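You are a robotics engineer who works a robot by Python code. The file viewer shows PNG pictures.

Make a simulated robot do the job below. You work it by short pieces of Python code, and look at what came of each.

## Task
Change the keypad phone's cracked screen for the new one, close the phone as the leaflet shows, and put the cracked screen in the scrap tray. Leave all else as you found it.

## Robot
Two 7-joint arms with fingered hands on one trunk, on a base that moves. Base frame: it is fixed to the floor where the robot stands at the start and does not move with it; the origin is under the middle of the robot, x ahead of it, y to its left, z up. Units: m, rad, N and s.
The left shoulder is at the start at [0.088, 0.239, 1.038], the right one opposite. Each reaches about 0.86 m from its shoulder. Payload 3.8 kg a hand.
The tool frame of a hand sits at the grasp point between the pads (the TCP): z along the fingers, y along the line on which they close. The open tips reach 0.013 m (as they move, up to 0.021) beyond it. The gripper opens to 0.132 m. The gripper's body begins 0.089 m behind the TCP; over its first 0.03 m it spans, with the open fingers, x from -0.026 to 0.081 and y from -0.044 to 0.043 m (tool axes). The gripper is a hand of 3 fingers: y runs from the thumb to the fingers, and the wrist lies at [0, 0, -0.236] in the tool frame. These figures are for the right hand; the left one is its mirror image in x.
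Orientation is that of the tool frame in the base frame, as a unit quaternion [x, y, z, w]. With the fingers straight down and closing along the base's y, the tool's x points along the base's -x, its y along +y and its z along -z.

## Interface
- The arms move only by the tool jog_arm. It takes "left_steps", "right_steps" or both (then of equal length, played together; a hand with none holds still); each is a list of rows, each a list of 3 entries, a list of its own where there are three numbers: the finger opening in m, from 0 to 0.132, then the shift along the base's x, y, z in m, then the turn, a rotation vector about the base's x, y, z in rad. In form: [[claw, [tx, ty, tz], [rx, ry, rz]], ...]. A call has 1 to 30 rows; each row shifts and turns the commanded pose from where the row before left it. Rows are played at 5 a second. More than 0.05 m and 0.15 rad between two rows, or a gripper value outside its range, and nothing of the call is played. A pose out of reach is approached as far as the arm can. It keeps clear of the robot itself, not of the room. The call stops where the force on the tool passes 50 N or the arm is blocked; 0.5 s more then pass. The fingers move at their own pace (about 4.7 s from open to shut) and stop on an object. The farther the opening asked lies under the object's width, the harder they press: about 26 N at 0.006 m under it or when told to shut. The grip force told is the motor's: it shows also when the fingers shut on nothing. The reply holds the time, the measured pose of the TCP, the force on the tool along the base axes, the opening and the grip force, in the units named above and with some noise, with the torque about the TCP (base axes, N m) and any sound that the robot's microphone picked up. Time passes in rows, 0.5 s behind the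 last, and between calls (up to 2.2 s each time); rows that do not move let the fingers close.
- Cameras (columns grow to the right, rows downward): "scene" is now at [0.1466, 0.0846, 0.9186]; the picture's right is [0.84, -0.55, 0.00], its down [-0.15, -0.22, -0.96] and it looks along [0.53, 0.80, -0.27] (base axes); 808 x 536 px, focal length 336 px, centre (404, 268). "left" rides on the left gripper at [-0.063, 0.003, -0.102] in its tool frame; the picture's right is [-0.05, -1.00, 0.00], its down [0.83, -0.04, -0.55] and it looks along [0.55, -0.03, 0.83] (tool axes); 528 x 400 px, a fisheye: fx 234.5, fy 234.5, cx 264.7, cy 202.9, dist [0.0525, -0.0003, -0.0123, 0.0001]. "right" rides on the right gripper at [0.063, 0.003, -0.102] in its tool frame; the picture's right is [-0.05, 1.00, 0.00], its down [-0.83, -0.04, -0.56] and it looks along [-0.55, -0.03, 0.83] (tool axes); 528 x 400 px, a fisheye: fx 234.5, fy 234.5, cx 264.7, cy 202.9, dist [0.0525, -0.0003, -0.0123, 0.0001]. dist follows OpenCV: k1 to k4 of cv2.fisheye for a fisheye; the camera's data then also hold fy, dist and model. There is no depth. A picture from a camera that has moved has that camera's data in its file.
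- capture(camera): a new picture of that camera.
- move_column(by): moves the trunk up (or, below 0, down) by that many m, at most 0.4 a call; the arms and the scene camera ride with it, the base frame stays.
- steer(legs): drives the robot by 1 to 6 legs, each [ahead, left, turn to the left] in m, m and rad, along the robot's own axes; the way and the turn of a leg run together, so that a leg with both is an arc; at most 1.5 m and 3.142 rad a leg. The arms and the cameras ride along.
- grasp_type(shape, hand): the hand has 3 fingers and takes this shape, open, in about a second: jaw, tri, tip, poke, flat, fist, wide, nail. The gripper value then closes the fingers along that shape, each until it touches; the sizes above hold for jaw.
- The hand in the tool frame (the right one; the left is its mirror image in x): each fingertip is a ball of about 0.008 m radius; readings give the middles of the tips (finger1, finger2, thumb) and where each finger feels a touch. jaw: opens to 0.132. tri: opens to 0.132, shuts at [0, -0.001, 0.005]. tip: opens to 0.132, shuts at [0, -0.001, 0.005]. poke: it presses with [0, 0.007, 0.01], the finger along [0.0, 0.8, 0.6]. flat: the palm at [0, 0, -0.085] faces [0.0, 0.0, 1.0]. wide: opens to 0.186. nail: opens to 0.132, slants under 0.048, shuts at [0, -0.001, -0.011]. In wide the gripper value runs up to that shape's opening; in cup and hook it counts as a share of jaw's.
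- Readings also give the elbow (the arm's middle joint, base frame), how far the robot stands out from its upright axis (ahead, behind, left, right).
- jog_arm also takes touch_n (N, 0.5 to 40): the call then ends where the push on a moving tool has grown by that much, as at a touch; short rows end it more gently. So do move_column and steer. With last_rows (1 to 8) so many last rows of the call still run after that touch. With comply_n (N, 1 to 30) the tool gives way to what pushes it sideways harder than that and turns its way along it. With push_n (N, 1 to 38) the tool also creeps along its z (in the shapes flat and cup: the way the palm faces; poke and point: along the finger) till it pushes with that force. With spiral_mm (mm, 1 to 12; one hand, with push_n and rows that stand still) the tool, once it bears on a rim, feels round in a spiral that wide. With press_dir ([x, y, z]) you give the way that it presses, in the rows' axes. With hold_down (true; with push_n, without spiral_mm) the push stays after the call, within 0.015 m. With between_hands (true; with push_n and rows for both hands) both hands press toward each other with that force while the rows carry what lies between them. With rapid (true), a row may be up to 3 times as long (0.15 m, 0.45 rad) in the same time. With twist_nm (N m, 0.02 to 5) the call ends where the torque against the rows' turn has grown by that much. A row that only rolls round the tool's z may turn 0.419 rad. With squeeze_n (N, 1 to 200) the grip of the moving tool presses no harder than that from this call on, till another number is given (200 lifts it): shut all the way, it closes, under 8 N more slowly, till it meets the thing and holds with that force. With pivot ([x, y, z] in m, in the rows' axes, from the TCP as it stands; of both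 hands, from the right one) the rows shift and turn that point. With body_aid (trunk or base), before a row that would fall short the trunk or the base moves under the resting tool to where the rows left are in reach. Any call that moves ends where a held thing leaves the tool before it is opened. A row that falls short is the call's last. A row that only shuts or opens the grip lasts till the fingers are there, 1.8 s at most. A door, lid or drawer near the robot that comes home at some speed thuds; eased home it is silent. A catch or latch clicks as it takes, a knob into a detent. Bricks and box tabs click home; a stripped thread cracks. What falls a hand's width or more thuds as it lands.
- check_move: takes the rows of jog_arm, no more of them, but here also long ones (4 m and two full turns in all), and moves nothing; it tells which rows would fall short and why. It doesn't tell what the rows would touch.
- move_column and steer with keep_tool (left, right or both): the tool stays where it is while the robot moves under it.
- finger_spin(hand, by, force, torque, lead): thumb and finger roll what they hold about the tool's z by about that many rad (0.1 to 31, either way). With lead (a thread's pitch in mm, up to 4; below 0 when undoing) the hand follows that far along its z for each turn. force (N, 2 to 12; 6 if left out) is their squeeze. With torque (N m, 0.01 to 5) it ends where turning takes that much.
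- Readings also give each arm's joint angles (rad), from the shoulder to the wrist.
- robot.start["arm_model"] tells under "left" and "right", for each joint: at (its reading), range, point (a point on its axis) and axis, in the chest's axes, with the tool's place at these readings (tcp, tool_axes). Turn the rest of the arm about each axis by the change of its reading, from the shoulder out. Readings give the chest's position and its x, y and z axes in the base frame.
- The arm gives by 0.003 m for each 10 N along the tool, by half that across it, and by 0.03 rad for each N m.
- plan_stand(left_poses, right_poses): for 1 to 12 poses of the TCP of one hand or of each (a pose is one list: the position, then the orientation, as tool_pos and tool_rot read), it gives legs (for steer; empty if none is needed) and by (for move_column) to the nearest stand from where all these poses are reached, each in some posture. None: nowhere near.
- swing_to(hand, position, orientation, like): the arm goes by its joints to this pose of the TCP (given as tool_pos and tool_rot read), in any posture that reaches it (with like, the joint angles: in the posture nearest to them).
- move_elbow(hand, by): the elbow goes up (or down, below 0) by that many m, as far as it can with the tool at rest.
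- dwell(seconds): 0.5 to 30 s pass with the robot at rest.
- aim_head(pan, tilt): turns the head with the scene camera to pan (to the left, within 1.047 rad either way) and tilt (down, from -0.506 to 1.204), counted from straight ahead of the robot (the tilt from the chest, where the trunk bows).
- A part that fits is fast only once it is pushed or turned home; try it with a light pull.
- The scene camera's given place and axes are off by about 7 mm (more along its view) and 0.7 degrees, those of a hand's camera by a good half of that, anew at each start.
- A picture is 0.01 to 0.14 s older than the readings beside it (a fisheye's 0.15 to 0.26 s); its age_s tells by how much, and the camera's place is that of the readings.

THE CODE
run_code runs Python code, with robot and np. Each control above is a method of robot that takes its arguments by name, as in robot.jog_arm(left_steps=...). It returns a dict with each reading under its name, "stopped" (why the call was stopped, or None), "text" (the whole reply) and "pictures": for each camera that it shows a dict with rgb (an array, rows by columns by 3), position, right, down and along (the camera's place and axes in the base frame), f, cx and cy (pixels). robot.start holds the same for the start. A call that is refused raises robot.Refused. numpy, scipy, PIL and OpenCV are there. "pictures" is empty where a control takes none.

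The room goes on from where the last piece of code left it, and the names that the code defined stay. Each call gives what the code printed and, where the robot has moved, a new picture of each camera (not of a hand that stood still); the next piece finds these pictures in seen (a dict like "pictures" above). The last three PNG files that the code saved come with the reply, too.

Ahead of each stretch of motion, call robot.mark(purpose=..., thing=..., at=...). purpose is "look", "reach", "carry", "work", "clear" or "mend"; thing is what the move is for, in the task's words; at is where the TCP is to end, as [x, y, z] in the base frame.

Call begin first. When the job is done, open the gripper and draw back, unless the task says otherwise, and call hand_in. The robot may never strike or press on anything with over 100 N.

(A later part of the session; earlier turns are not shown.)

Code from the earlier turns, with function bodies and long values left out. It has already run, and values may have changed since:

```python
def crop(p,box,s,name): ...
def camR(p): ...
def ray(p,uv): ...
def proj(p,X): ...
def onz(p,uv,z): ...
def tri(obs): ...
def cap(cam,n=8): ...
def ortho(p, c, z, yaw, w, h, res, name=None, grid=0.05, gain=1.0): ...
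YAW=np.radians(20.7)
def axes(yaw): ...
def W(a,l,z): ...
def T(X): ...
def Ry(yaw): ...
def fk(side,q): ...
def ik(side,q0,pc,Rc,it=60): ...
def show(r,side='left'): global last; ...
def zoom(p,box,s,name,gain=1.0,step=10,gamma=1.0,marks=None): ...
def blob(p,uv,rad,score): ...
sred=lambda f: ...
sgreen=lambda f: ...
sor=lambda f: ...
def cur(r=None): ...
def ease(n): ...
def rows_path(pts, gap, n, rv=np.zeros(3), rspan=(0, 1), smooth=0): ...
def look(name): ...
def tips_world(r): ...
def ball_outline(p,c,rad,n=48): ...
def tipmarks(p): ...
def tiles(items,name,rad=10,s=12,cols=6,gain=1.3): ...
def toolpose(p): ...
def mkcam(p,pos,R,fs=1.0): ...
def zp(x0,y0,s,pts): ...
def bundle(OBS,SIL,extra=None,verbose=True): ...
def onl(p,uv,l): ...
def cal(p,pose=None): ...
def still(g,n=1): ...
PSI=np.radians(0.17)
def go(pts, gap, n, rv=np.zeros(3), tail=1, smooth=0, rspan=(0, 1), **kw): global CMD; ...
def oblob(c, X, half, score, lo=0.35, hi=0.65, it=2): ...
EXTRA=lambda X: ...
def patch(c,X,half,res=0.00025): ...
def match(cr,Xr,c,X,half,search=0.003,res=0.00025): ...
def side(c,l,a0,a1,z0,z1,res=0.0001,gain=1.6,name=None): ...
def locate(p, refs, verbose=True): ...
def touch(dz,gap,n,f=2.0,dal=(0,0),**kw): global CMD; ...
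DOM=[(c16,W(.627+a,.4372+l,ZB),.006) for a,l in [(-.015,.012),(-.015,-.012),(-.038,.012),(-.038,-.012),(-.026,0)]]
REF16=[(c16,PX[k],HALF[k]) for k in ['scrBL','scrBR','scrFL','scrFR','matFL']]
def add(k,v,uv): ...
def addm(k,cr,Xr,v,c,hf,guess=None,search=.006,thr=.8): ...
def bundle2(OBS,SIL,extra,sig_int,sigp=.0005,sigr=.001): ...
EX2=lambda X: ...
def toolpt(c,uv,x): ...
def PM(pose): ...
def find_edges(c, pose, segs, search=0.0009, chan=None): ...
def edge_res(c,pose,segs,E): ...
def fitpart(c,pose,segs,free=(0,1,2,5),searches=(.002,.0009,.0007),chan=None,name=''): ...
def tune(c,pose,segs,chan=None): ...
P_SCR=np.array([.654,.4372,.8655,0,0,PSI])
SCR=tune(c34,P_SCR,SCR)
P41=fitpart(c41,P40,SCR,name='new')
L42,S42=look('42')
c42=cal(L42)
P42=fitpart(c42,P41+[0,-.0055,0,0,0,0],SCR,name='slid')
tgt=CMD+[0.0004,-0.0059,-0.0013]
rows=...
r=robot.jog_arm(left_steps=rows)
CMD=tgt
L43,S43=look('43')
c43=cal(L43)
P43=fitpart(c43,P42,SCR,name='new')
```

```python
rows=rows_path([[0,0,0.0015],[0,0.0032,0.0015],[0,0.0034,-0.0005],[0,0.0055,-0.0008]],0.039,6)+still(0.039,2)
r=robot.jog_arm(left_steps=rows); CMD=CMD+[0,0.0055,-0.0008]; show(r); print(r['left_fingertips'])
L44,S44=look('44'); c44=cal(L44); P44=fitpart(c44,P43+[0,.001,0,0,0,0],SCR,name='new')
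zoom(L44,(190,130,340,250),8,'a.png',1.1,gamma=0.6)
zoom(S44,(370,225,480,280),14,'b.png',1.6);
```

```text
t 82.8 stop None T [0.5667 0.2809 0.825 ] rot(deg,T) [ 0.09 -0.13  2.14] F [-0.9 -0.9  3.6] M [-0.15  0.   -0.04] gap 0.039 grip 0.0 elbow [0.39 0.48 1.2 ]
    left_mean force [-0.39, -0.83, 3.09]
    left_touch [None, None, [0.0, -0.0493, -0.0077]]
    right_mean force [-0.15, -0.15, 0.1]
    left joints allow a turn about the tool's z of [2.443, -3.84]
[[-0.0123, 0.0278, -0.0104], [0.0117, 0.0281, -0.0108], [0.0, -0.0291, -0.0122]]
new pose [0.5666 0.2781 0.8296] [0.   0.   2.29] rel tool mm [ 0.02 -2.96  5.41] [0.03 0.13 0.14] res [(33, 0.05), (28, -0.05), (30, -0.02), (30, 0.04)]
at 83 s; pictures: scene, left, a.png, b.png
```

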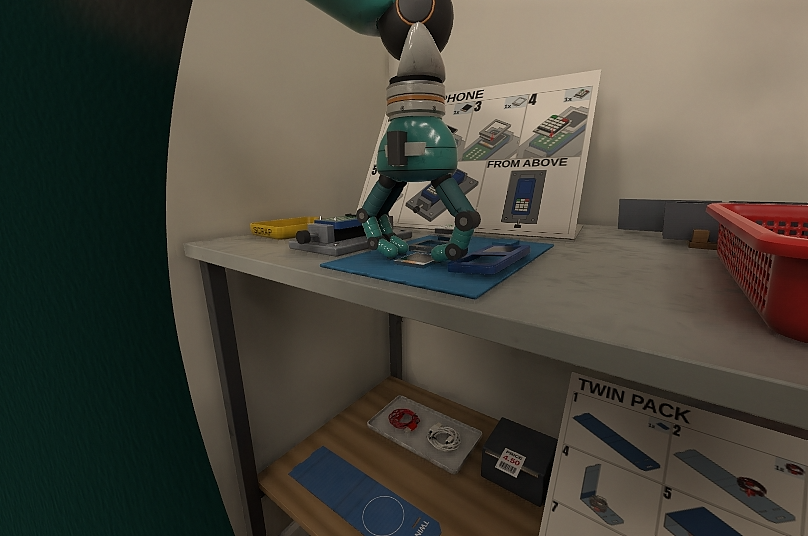

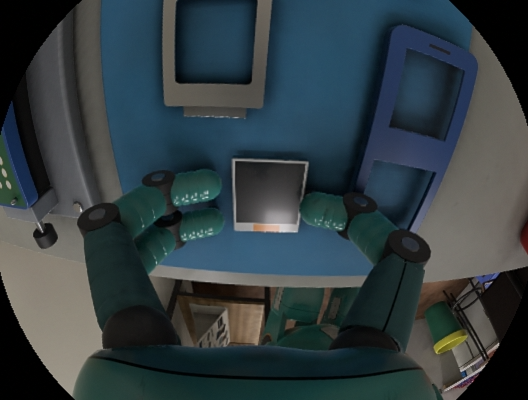

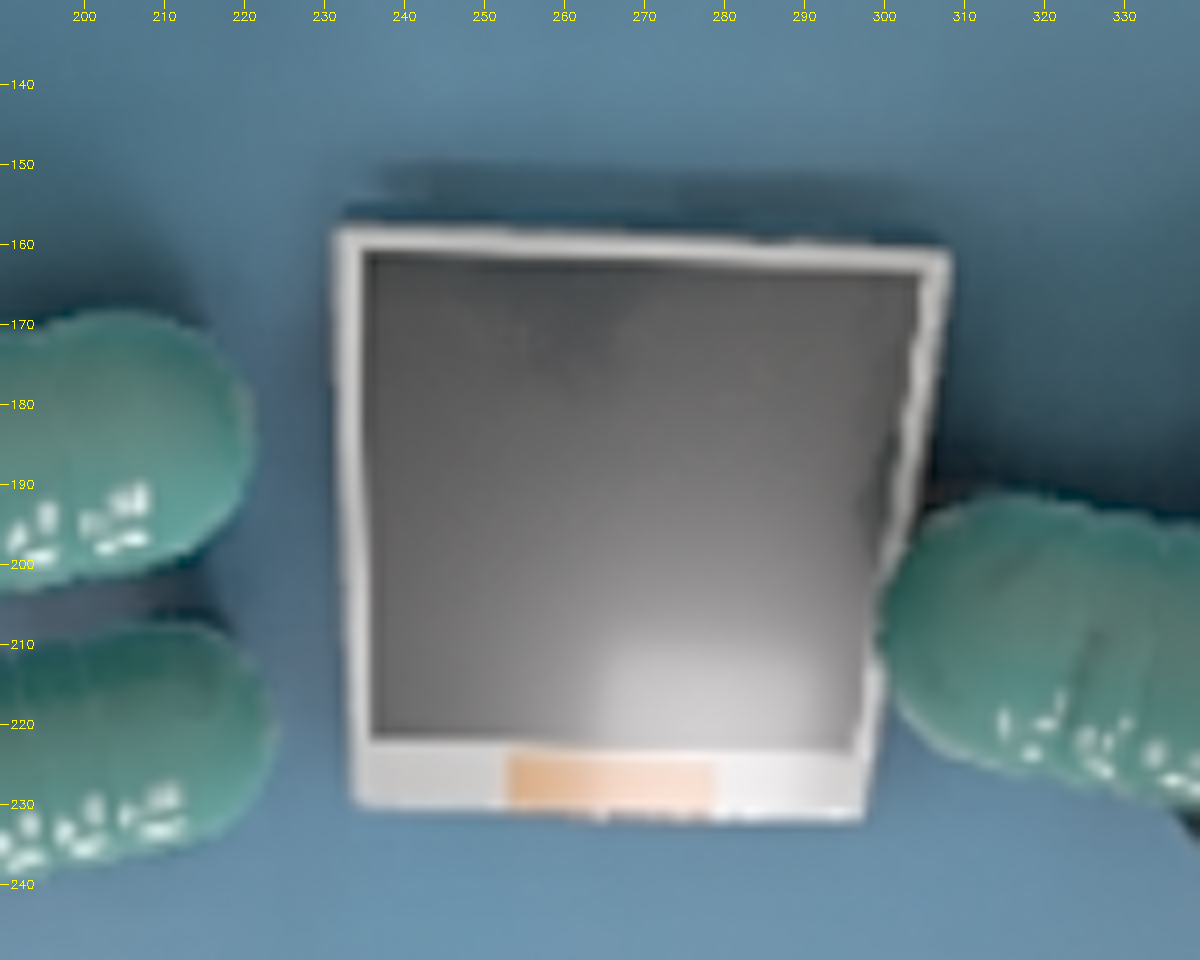

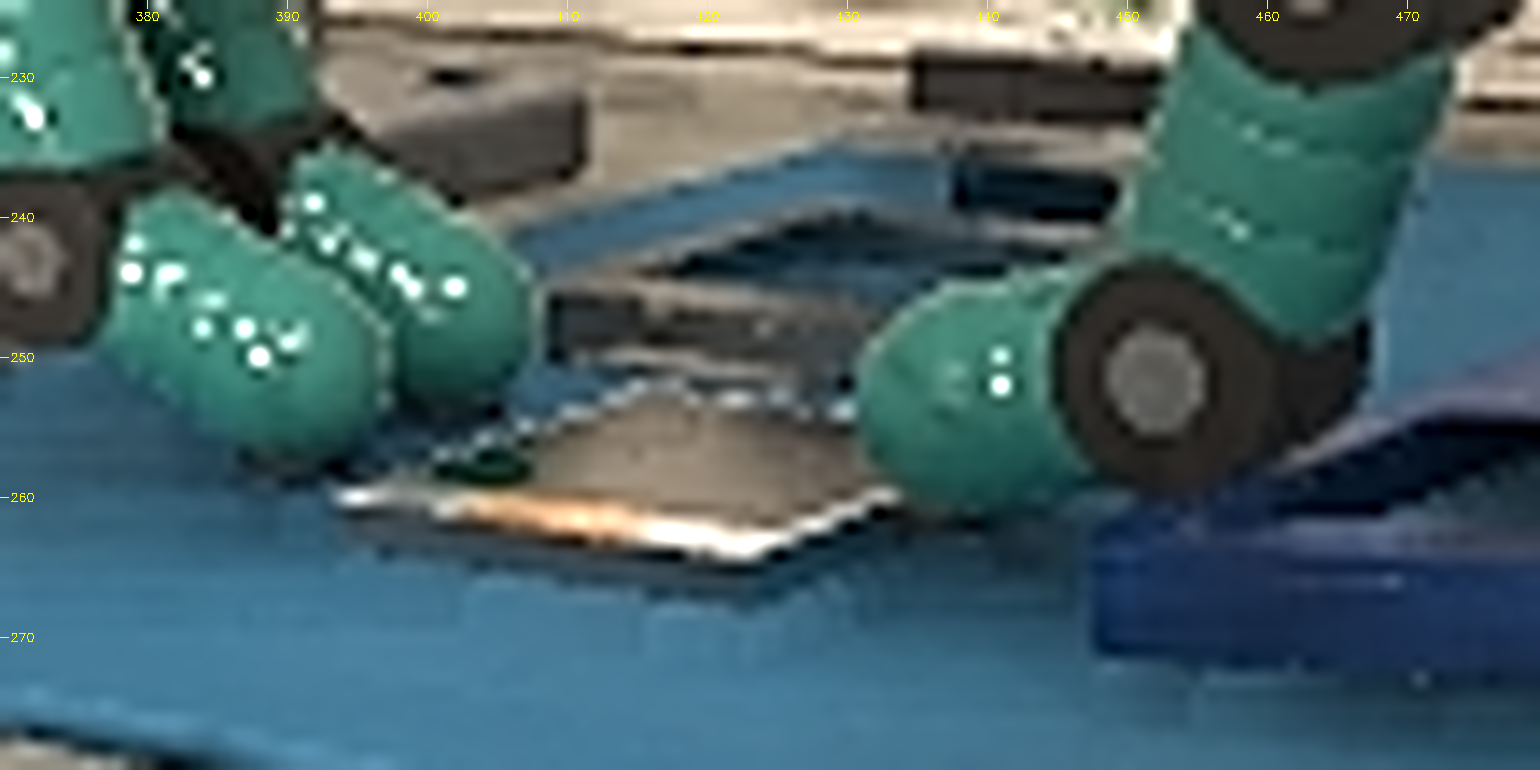

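```python
rows=rows_path([[0,-0.0003,0.0002]],0.039,3,np.radians(W(-3,0,0)))+still(0.039,1)+rows_path([[0,0.0058,0]],0.039,4)+still(0.039,2)
r=robot.jog_arm(left_steps=rows); CMD=CMD+[0,0.0055,0.0002]; show(r); print(r['left_fingertips'])
L45,S45=look('45'); c45=cal(L45); P45=fitpart(c45,P44+[0,.0055,0,0,0,0],SCR,name='new')
zoom(L45,(190,130,340,250),8,'a.png',1.1,gamma=0.6)
zoom(S45,(370,215,540,290),9,'b.png',1.6);
```

```text
t 84.9 stop None T [0.566  0.287  0.8235] rot(deg,T) [-2.9   0.06  2.73] F [ 0.1  0.2 -0.1] M [-0.   -0.04 -0.02] gap 0.0389 grip 0.2 elbow [0.38 0.48 1.21]
    left_mean force [0.28, -0.08, 0.21]
    right_mean force [0.03, 0.09, -0.06]
    left joints allow a turn about the tool's z of [2.269, -3.84]
[[-0.0123, 0.0278, -0.0104], [0.0117, 0.0281, -0.0108], [0.0, -0.0279, -0.0117]]
new pose [0.5662 0.2843 0.8301] [0.   0.   2.67] rel tool mm [-0.12 -2.23  6.81] [ 2.89 -0.14  0.04] res [(33, -0.02), (30, 0.05), (30, 0.02), (30, 0.0)]
at 85 s; pictures: scene, left, a.png, b.png
```

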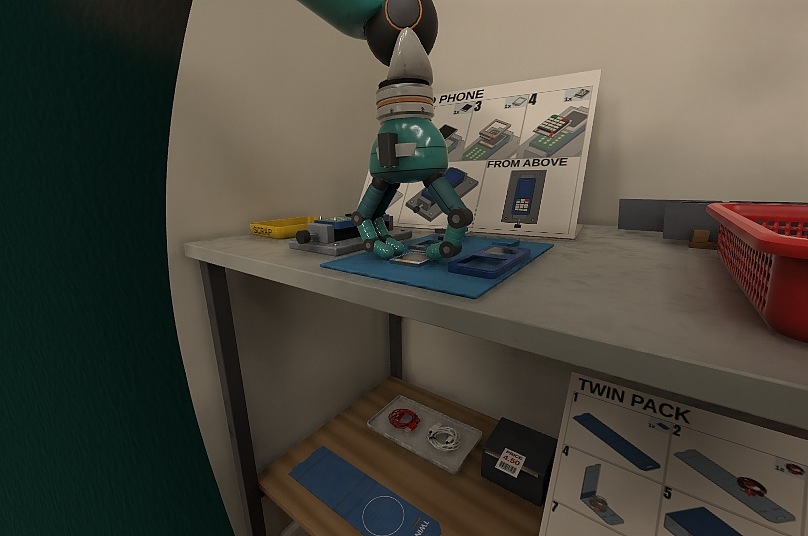

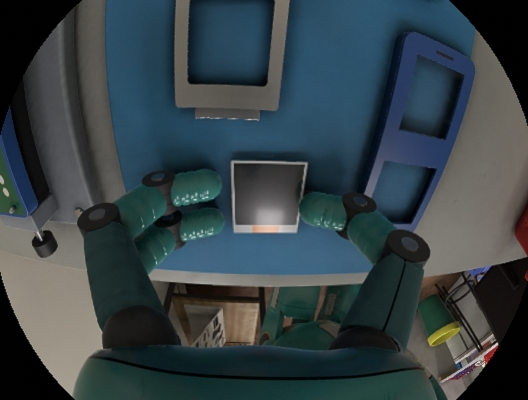

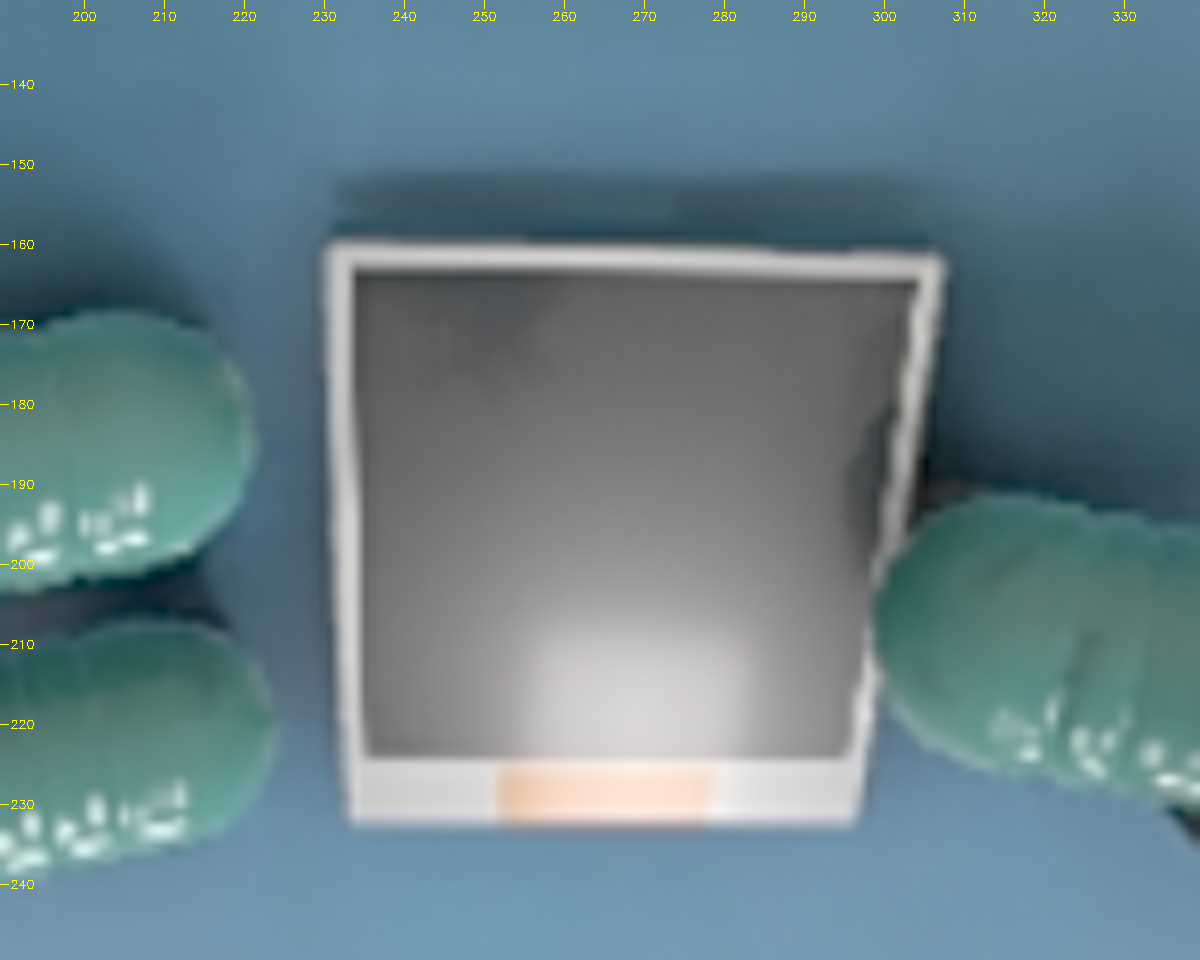

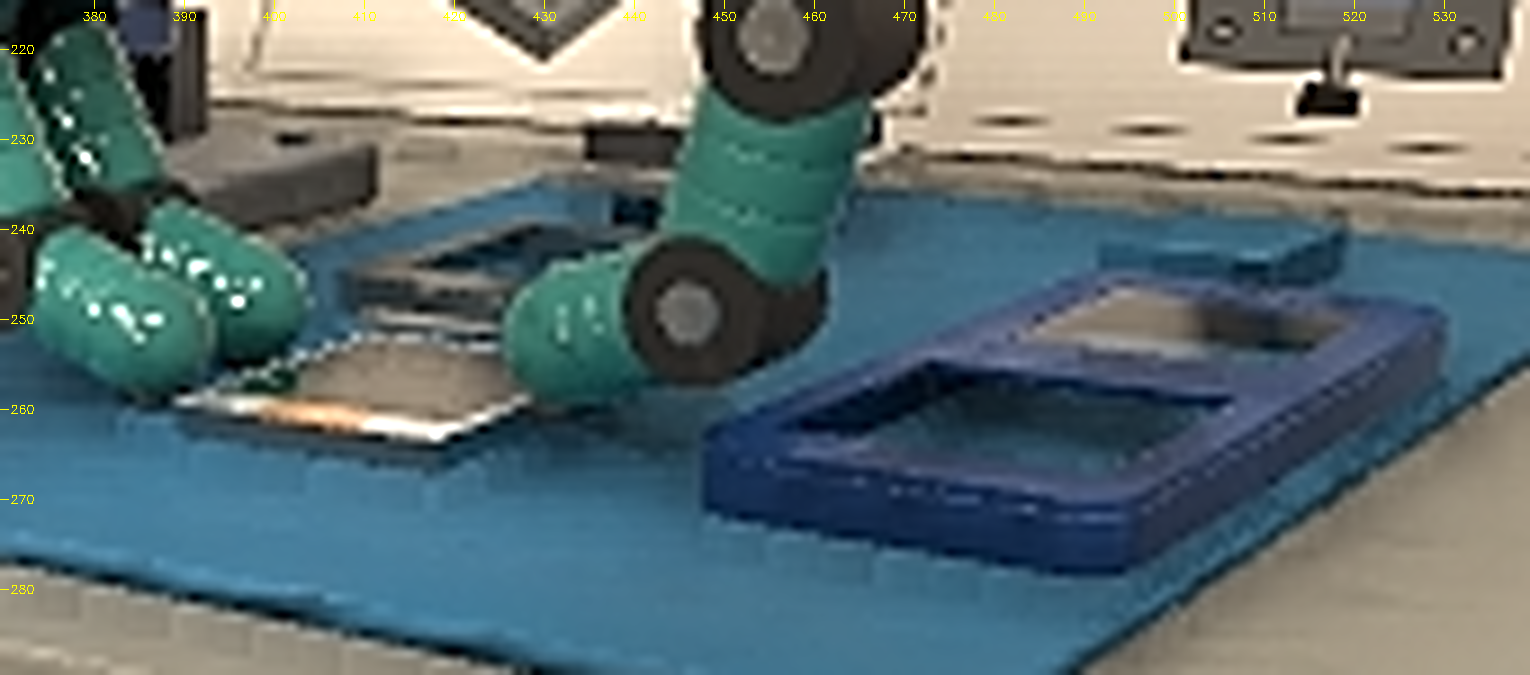

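```python
robot.mark(purpose='reach',thing='new screen',at=list(W(*CMD)))
r=go(CMD+[0,-0.0003,0],0.039,3,rv=np.radians(W(3,0,0)),tail=2)
L46,S46=look('46'); c46=cal(L46); P46=fitpart(c46,P45,SCR,name='new')
relz=P46[2]-T(c46['tp'][0])[2]
if 0.0062<relz<0.0076 and not r.get('left_touch'):
    r=robot.jog_arm(left_steps=still(0.025,4),squeeze_n=5); show(r); print(r['left_fingertips'])
    L47,S47=look('47'); c47=cal(L47); P47=fitpart(c47,P46+[0,.003,0,0,0,0],SCR,name='gripped')
    zoom(L47,(190,130,340,250),8,'a.png',1.1,gamma=0.6)
    zoom(S47,(370,225,480,280),14,'b.png',1.6)
```

```text
t 86.0 stop None T [0.566  0.2875 0.8228] rot(deg,T) [-0.02 -0.11  2.73] F [ 0.4 -0.4 -0.6] M [-0.04 -0.02  0.  ] gap 0.0389 grip 0.1 elbow [0.39 0.48 1.21]
    left_mean force [0.09, 0.13, 0.31]
    right_mean force [-0.2, 0.32, 0.06]
    left joints allow a turn about the tool's z of [2.443, -3.84]
   cmd [0.5669 0.2862 0.8225] tips [[-0.0123, 0.0278, -0.0104], [0.0117, 0.0281, -0.0108], [0.0, -0.0279, -0.0117]]
new pose [0.5664 0.2844 0.8291] [0.   0.   2.81] rel tool mm [ 0.26 -2.42  6.63] [0.06 0.03 0.15] res [(33, 0.0), (29, -0.01), (30, -0.0), (30, 0.05)]
t 87.4 stop None T [0.5661 0.2876 0.8233] rot(deg,T) [-0.02 -0.11  2.62] F [0.1 0.1 1.3] M [-0.04 -0.01 -0.01] gap 0.0313 grip 4.8 elbow [0.39 0.48 1.21]
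    left_mean force [-0.14, 0.07, 0.44]
    left_touch [[-0.0124, 0.0182, -0.0037], [0.0112, 0.0184, -0.0042], [0.0013, -0.0199, -0.0042]]
    right_mean force [-0.2, 0.16, 0.03]
    left joints allow a turn about the tool's z of [2.443, -3.84]
[[-0.0114, 0.0231, -0.0111], [0.0126, 0.0231, -0.0113], [0.0002, -0.0259, -0.0111]]
gripped pose [0.5663 0.287  0.8289] [0.   0.   2.81] rel tool mm [-0.01  0.08  5.96] [0.09 0.05 0.21] res [(27, 0.0), (25, 0.0), (30, -0.01), (30, 0.02)]
at 87 s; pictures: scene, left, a.png, b.png
```

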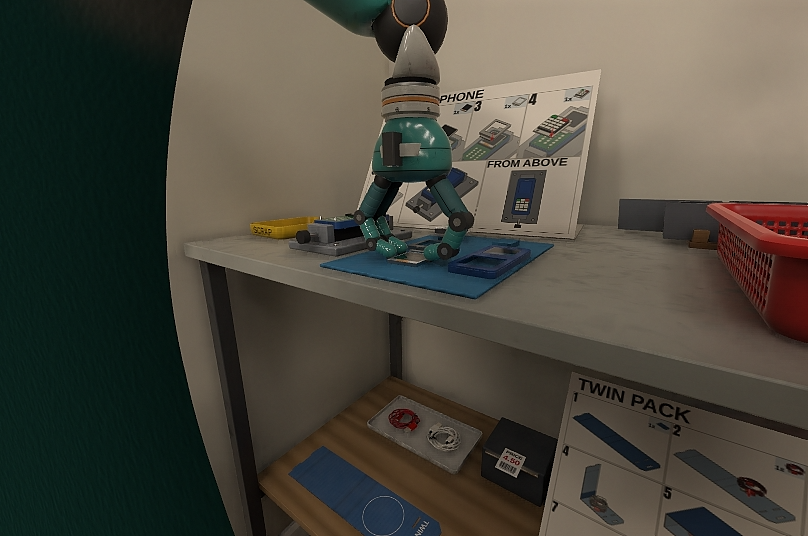

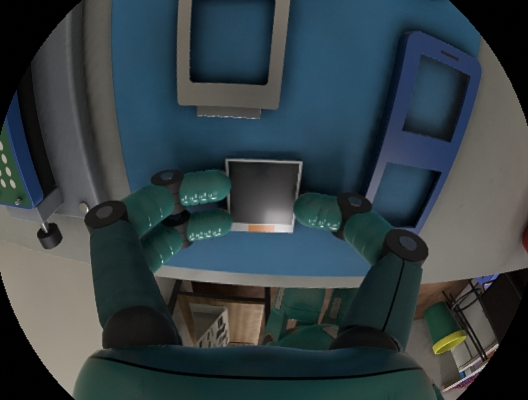

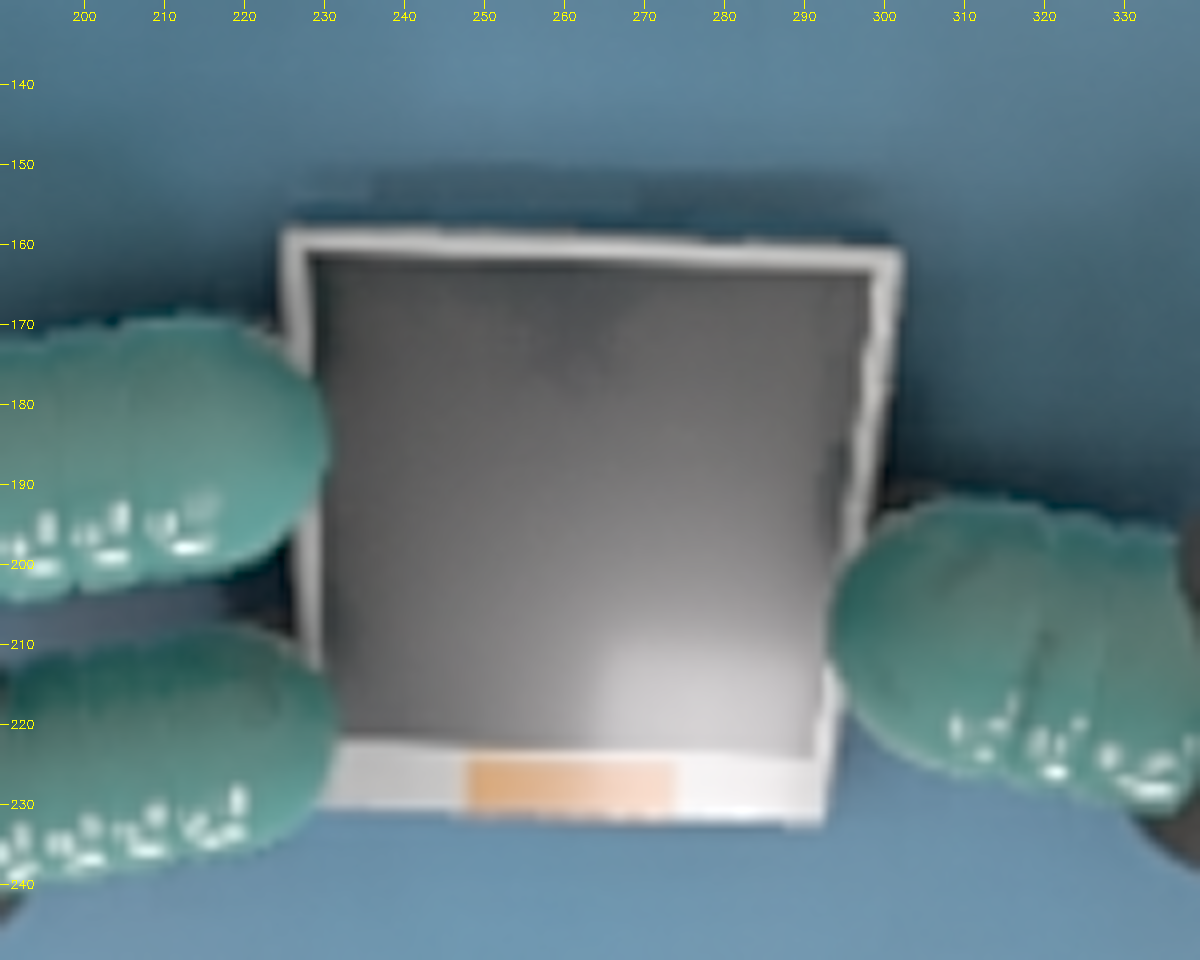

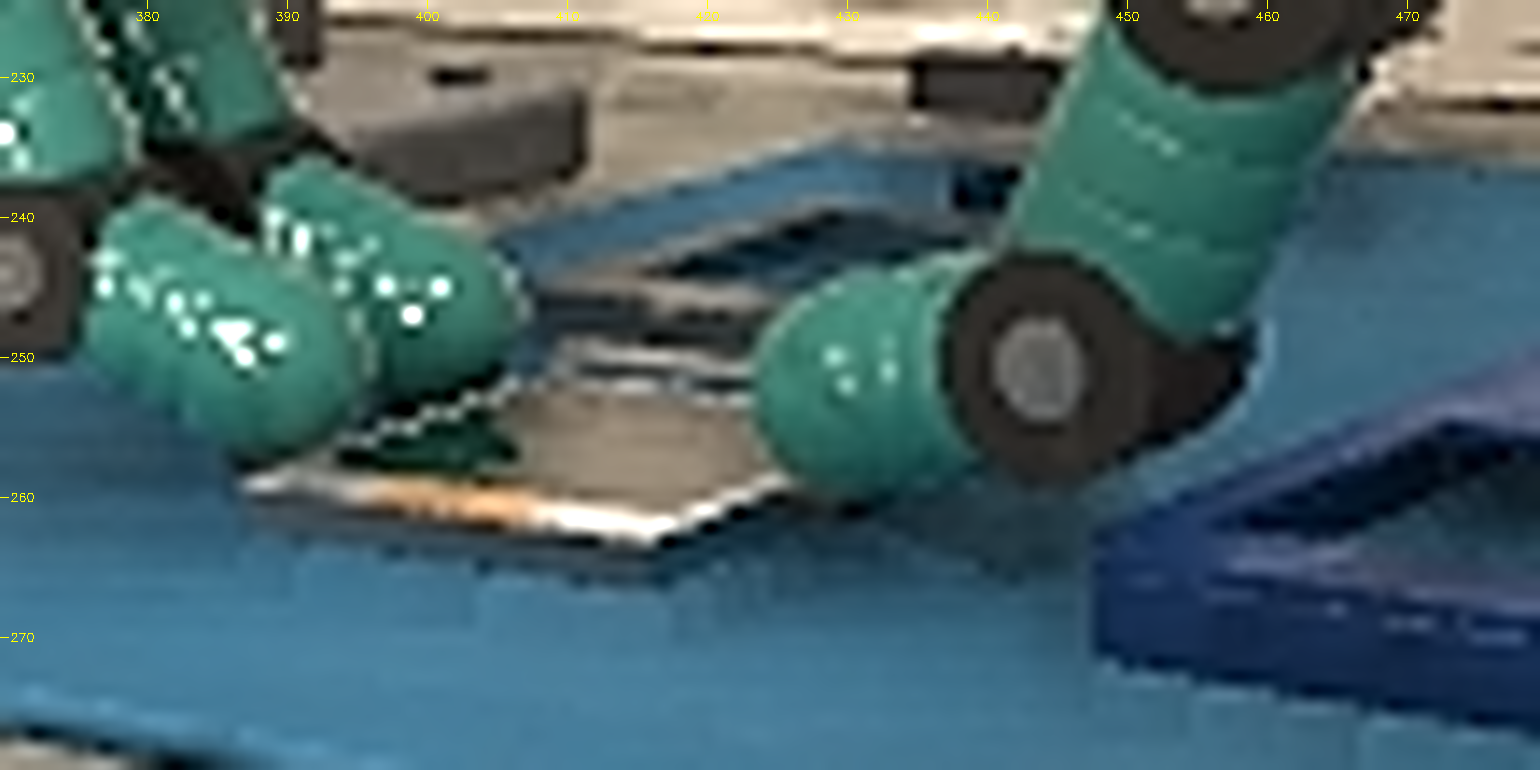

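```python
robot.mark(purpose='carry',thing='new screen',at=list(W(0.654,0.437,0.860)))
r=go(CMD+[0,0,0.008],0.025,3,tail=1)
L48,S48=look('48'); c48=cal(L48); P48=fitpart(c48,P47+[0,0,.008,0,0,0],SCR,name='lifted')
relz=P48[2]-T(c48['tp'][0])[2]
if relz>0.0052 and r['left_gripper_force']>4 and not r['stopped']:
    r=go([CMD+[0.005,0.005,0.04],[0.62,0.35,0.882],[0.6548,0.4369,0.880],[0.6548,0.4369,0.8655]],0.025,15,rv=np.radians(W(0.05,0,-2.55)),smooth=2,tail=2,rspan=(0.1,0.8))
    L49,S49=look('49'); c49=locate(L49,REF16+DOM); P49=fitpart(c49,np.r_[T(c49['tp'][0])+[0,0,.0058],0,0,PSI],SCR,name='over seat')
    fitpart(c49,P49,SCR,free=range(6),name='6dof')
    zoom(L49,(190,130,340,250),10,'a.png',1.1,gamma=0.6)
    zoom(S49,(320,185,410,230),16,'b.png',1.6)
```

```text
t 88.5 stop None T [0.566  0.2863 0.8314] rot(deg,T) [-0.02 -0.11  2.62] F [ 0.   0.9 -0.4] M [-0.02 -0.    0.02] gap 0.0309 grip 5.2 elbow [0.38 0.48 1.21]
    left_touch [[-0.0114, 0.0177, -0.0042], [0.01, 0.0175, -0.004], [0.0006, -0.0195, -0.0037]]
    left joints allow a turn about the tool's z of [2.443, -3.84]
   cmd [0.5669 0.2862 0.8305] tips [[-0.0114, 0.0231, -0.0111], [0.0126, 0.0231, -0.0113], [0.0002, -0.0259, -0.0111]]
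lifted pose [0.5661 0.2865 0.8373] [0.   0.   3.22] rel tool mm [ 0.07 -0.14  5.93] [0.04 0.06 0.64] res [(26, 0.01), (25, -0.0), (30, -0.01), (30, 0.05)]
t 92.0 stop None T [0.6535 0.4382 0.866 ] rot(deg,T) [ 0.11 -0.02 -0.19] F [-0.1 -0.7 -0.6] M [ 0.02 -0.02 -0.02] gap 0.0306 grip 4.7 elbow [0.38 0.48 1.21]
    left_mean force [-0.23, 0.52, -0.34]
    left_touch [[-0.0128, 0.018, -0.0029], [0.0111, 0.0178, -0.0026], [0.0006, -0.0195, -0.0044]]
    right_mean force [0.34, -0.17, -0.37]
    left joints allow a turn about the tool's z of [1.745, -4.712]
   cmd [0.6548 0.4369 0.8655] tips [[-0.0122, 0.0232, -0.0096], [0.0126, 0.0231, -0.0113], [0.0002, -0.0259, -0.0111]]
located [0.6542 0.4377 0.8667] rot [ 0.04  0.03 -0.14] corr [ 0.0009 -0.0006  0.0008] n 10 res [ 0.2  0.  -0.1 -0.3  0.   0.   0.1 -0.  -0.  -0.  -0.  -0.   0.1  0.  -0.1  0.1  0.   0.1  0.   0. ]
over seat pose [0.6543 0.4379 0.8726] [ 0.   0.  -0.1] rel tool mm [0.14 0.12 5.83] [-0.04 -0.03  0.04] res [(26, -0.05), (25, 0.06), (30, 0.01), (30, -0.07)]
6dof pose [0.6542 0.4379 0.8723] [ 0.2   0.4  -0.14] rel tool mm [-0.    0.12  5.6 ] [ 0.16  0.37 -0.  ] res [(26, -0.0), (25, 0.01), (30, -0.01), (30, -0.01)]
at 92 s; pictures: scene, left, a.png, b.png
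```

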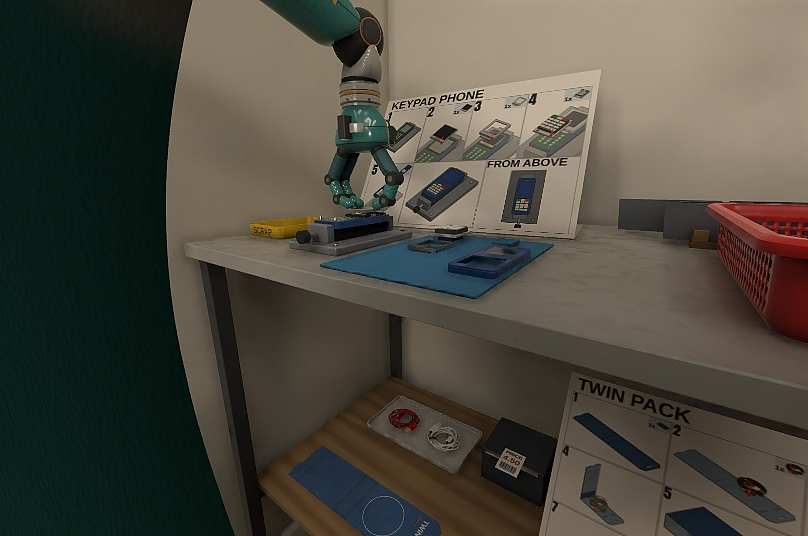

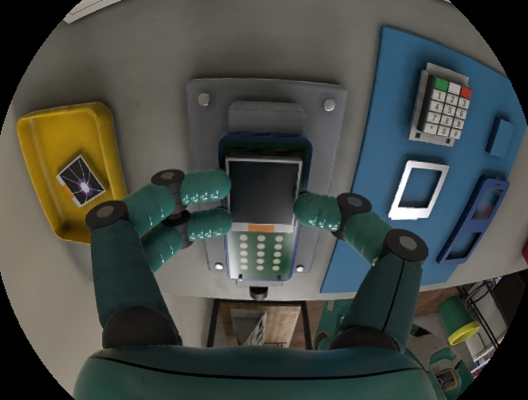

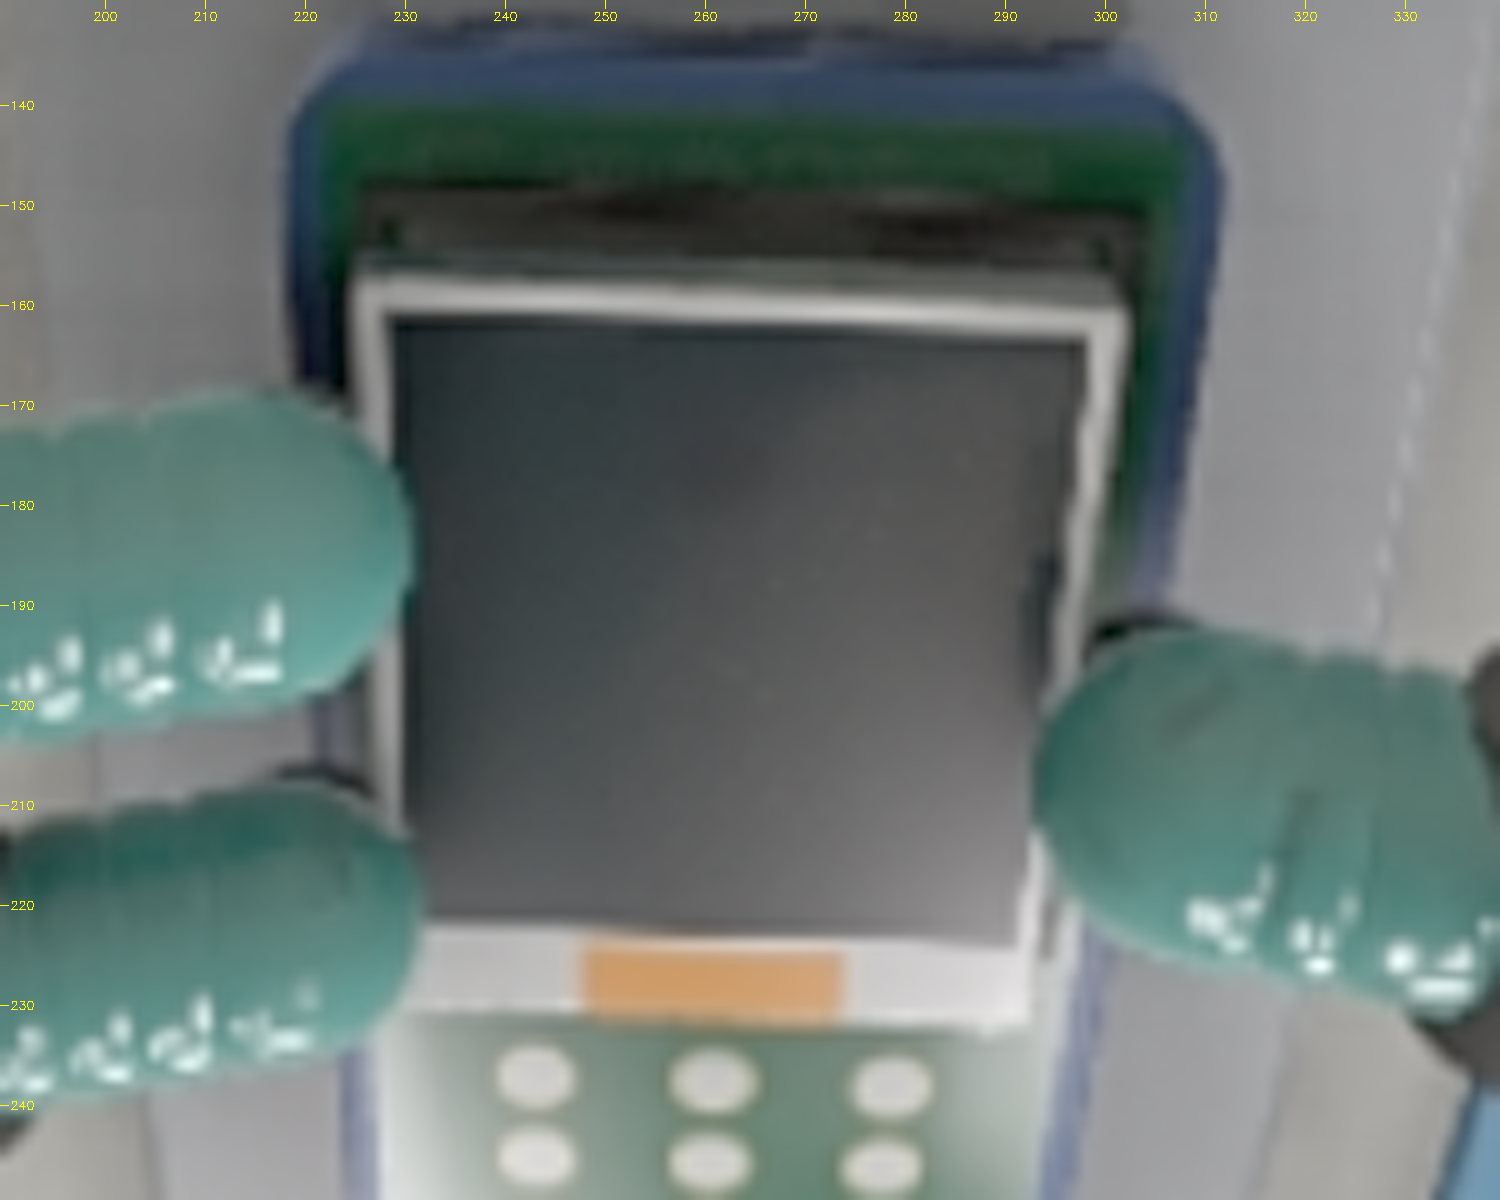

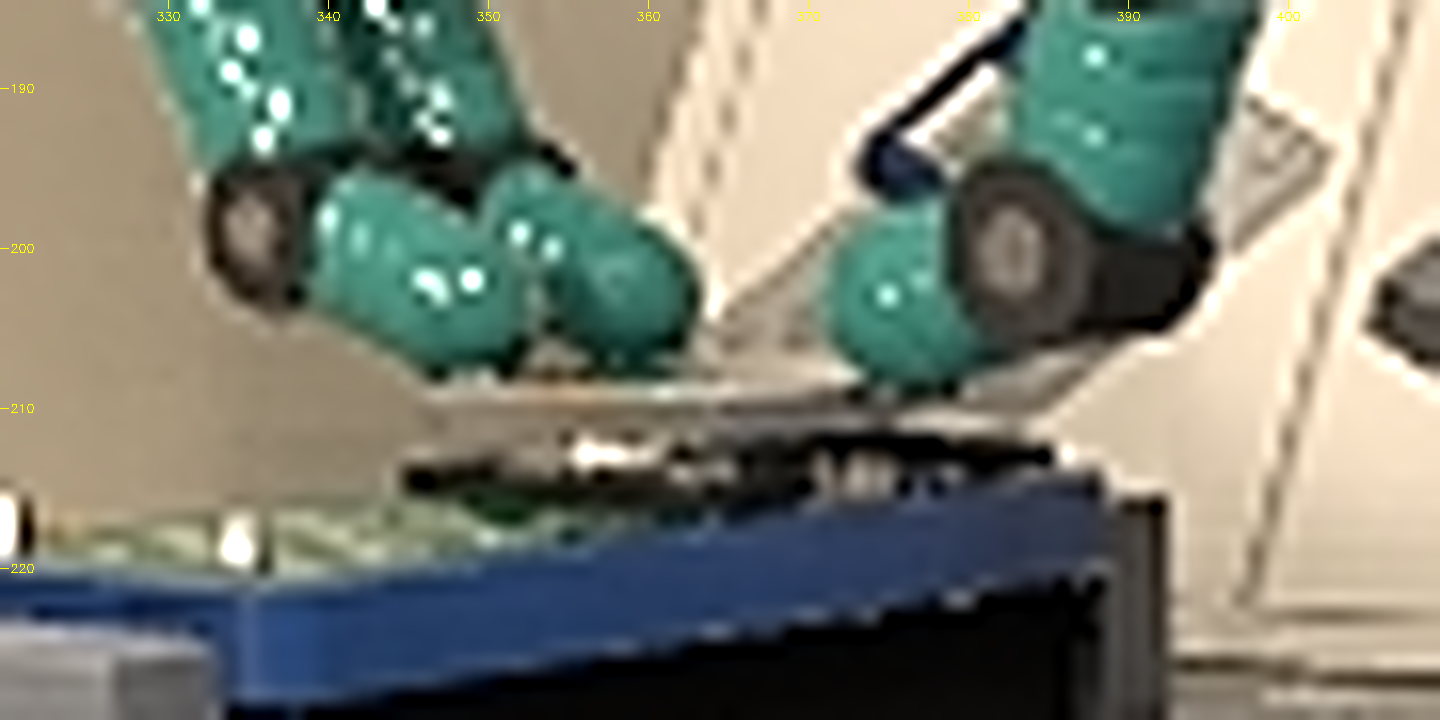

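```python
r=go(CMD+[-0.0002,-0.0005,-0.0035],0.025,2,rv=np.radians(W(0,0,0.2)),tail=2)
L50,S50=look('50'); c50=locate(L50,REF16+DOM); P50=fitpart(c50,np.r_[T(c50['tp'][0])+[0,0,.0058],0,0,PSI],SCR,name='over seat')
err=P50[:2]-P_SCR[:2]; print(err*1000)
if np.abs(err).max()<0.00035:
    r=touch(-(P50[2]-P_SCR[2])-0.0012,0.025,6,f=2.0)
    L51,S51=look('51'); c51=locate(L51,REF16+DOM); P51=fitpart(c51,np.r_[T(c51['tp'][0])+[0,0,.0058],0,0,PSI],SCR,name='in seat'); fitpart(c51,P51,SCR,free=range(6),name='6dof')
    zoom(L51,(190,130,340,250),10,'a.png',1.1,gamma=0.6)
    zoom(S51,(320,185,410,230),16,'b.png',1.6)
```

```text
t 92.9 stop None T [0.6537 0.4368 0.8625] rot(deg,T) [ 0.11 -0.02 -0.19] F [0.3 0.1 0. ] M [-0.01 -0.01  0.01] gap 0.0307 grip 5.0 elbow [0.38 0.49 1.2 ]
    left_mean force [0.33, 0.02, 0.76]
    left_touch [[-0.0119, 0.0196, -0.0029], [0.0109, 0.018, -0.0033], [0.0009, -0.02, -0.0041]]
    right_mean force [0.15, 0.28, 0.06]
    left joints allow a turn about the tool's z of [1.745, -4.712]
   cmd [0.6546 0.4364 0.862 ] tips [[-0.0122, 0.0232, -0.0096], [0.0126, 0.0231, -0.0113], [-0.0001, -0.0252, -0.0121]]
located [0.6538 0.4362 0.8625] rot [ 0.12 -0.   -0.19] corr [-0.     -0.0004 -0.    ] n 8 res [ 0.4  0.1 -0.3 -0.3 -0.1 -0.   0.1  0.1  0.  -0.1 -0.   0.   0.   0.   0.   0.1]
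over seat pose [0.6538 0.4364 0.8682] [ 0.    0.   -0.19] rel tool mm [-0.03  0.18  5.63] [-0.12  0.    0.01] res [(26, -0.02), (25, 0.02), (30, 0.0), (30, -0.02)]
[-0.2428 -0.8011]
at 93 s; pictures: scene, left
```

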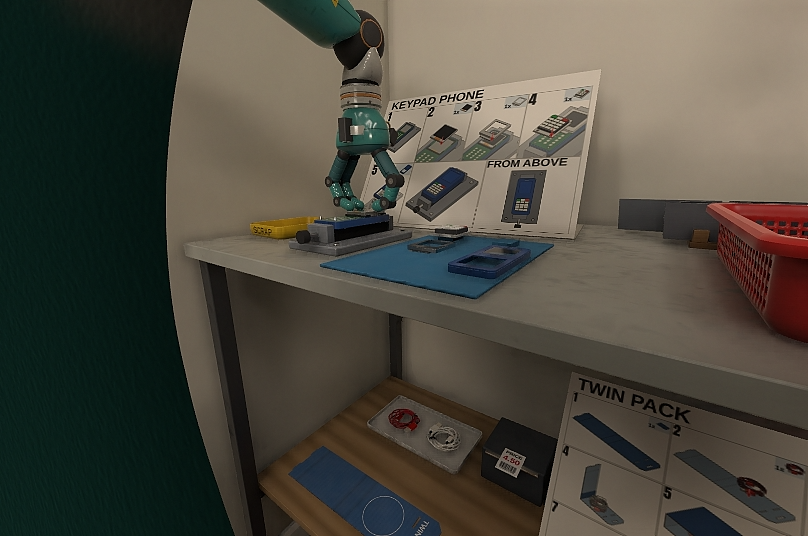

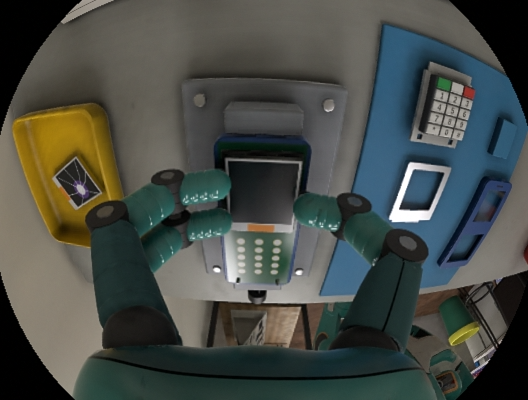

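```python
r=go(CMD+[0.00015,0.0004,0],0.025,1,rv=np.radians(W(0,0,0.2)),tail=2)
L51,S51=look('51'); c51=locate(L51,REF16+DOM); P51=fitpart(c51,np.r_[T(c51['tp'][0])+[0,0,.0058],0,0,PSI],SCR,name='over seat')
err=P51[:2]-P_SCR[:2]; print(err*1000)
zoom(L51,(190,130,340,250),10,'a.png',1.1,gamma=0.6)
zoom(S51,(320,185,410,230),16,'b.png',1.6);
```

```text
t 93.6 stop None T [0.655  0.4373 0.862 ] rot(deg,T) [ 0.09 -0.13  0.5 ] F [-1.2  0.  -1.4] M [-0.01 -0.01  0.  ] gap 0.0307 grip 4.6 elbow [0.38 0.49 1.2 ]
    left_mean force [-0.36, -0.35, -0.25]
    left_touch [[-0.0114, 0.0185, -0.0021], [0.0107, 0.0179, -0.0026], [0.0012, -0.0202, -0.0044]]
    right_mean force [0.05, -0.03, -0.35]
    left joints allow a turn about the tool's z of [1.745, -4.712]
   cmd [0.6548 0.4368 0.862 ] tips [[-0.0122, 0.0232, -0.0096], [0.0126, 0.0231, -0.0113], [-0.0001, -0.0252, -0.0121]]
located [0.6543 0.437  0.8627] rot [ 0.07 -0.02  0.39] corr [-0.0004  0.0001  0.0001] n 9 res [ 0.4 -0.  -0.3 -0.1 -0.2 -0.   0.   0.1 -0.1 -0.  -0.   0.   0.   0.1  0.   0.   0.1  0.1]
over seat pose [0.6544 0.4371 0.8684] [0.   0.   0.41] rel tool mm [0.04 0.19 5.73] [-0.07  0.02  0.02] res [(27, -0.05), (25, 0.06), (30, 0.01), (30, -0.06)]
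[ 0.3828 -0.0621]
at 94 s; pictures: scene, a.png, b.png
```

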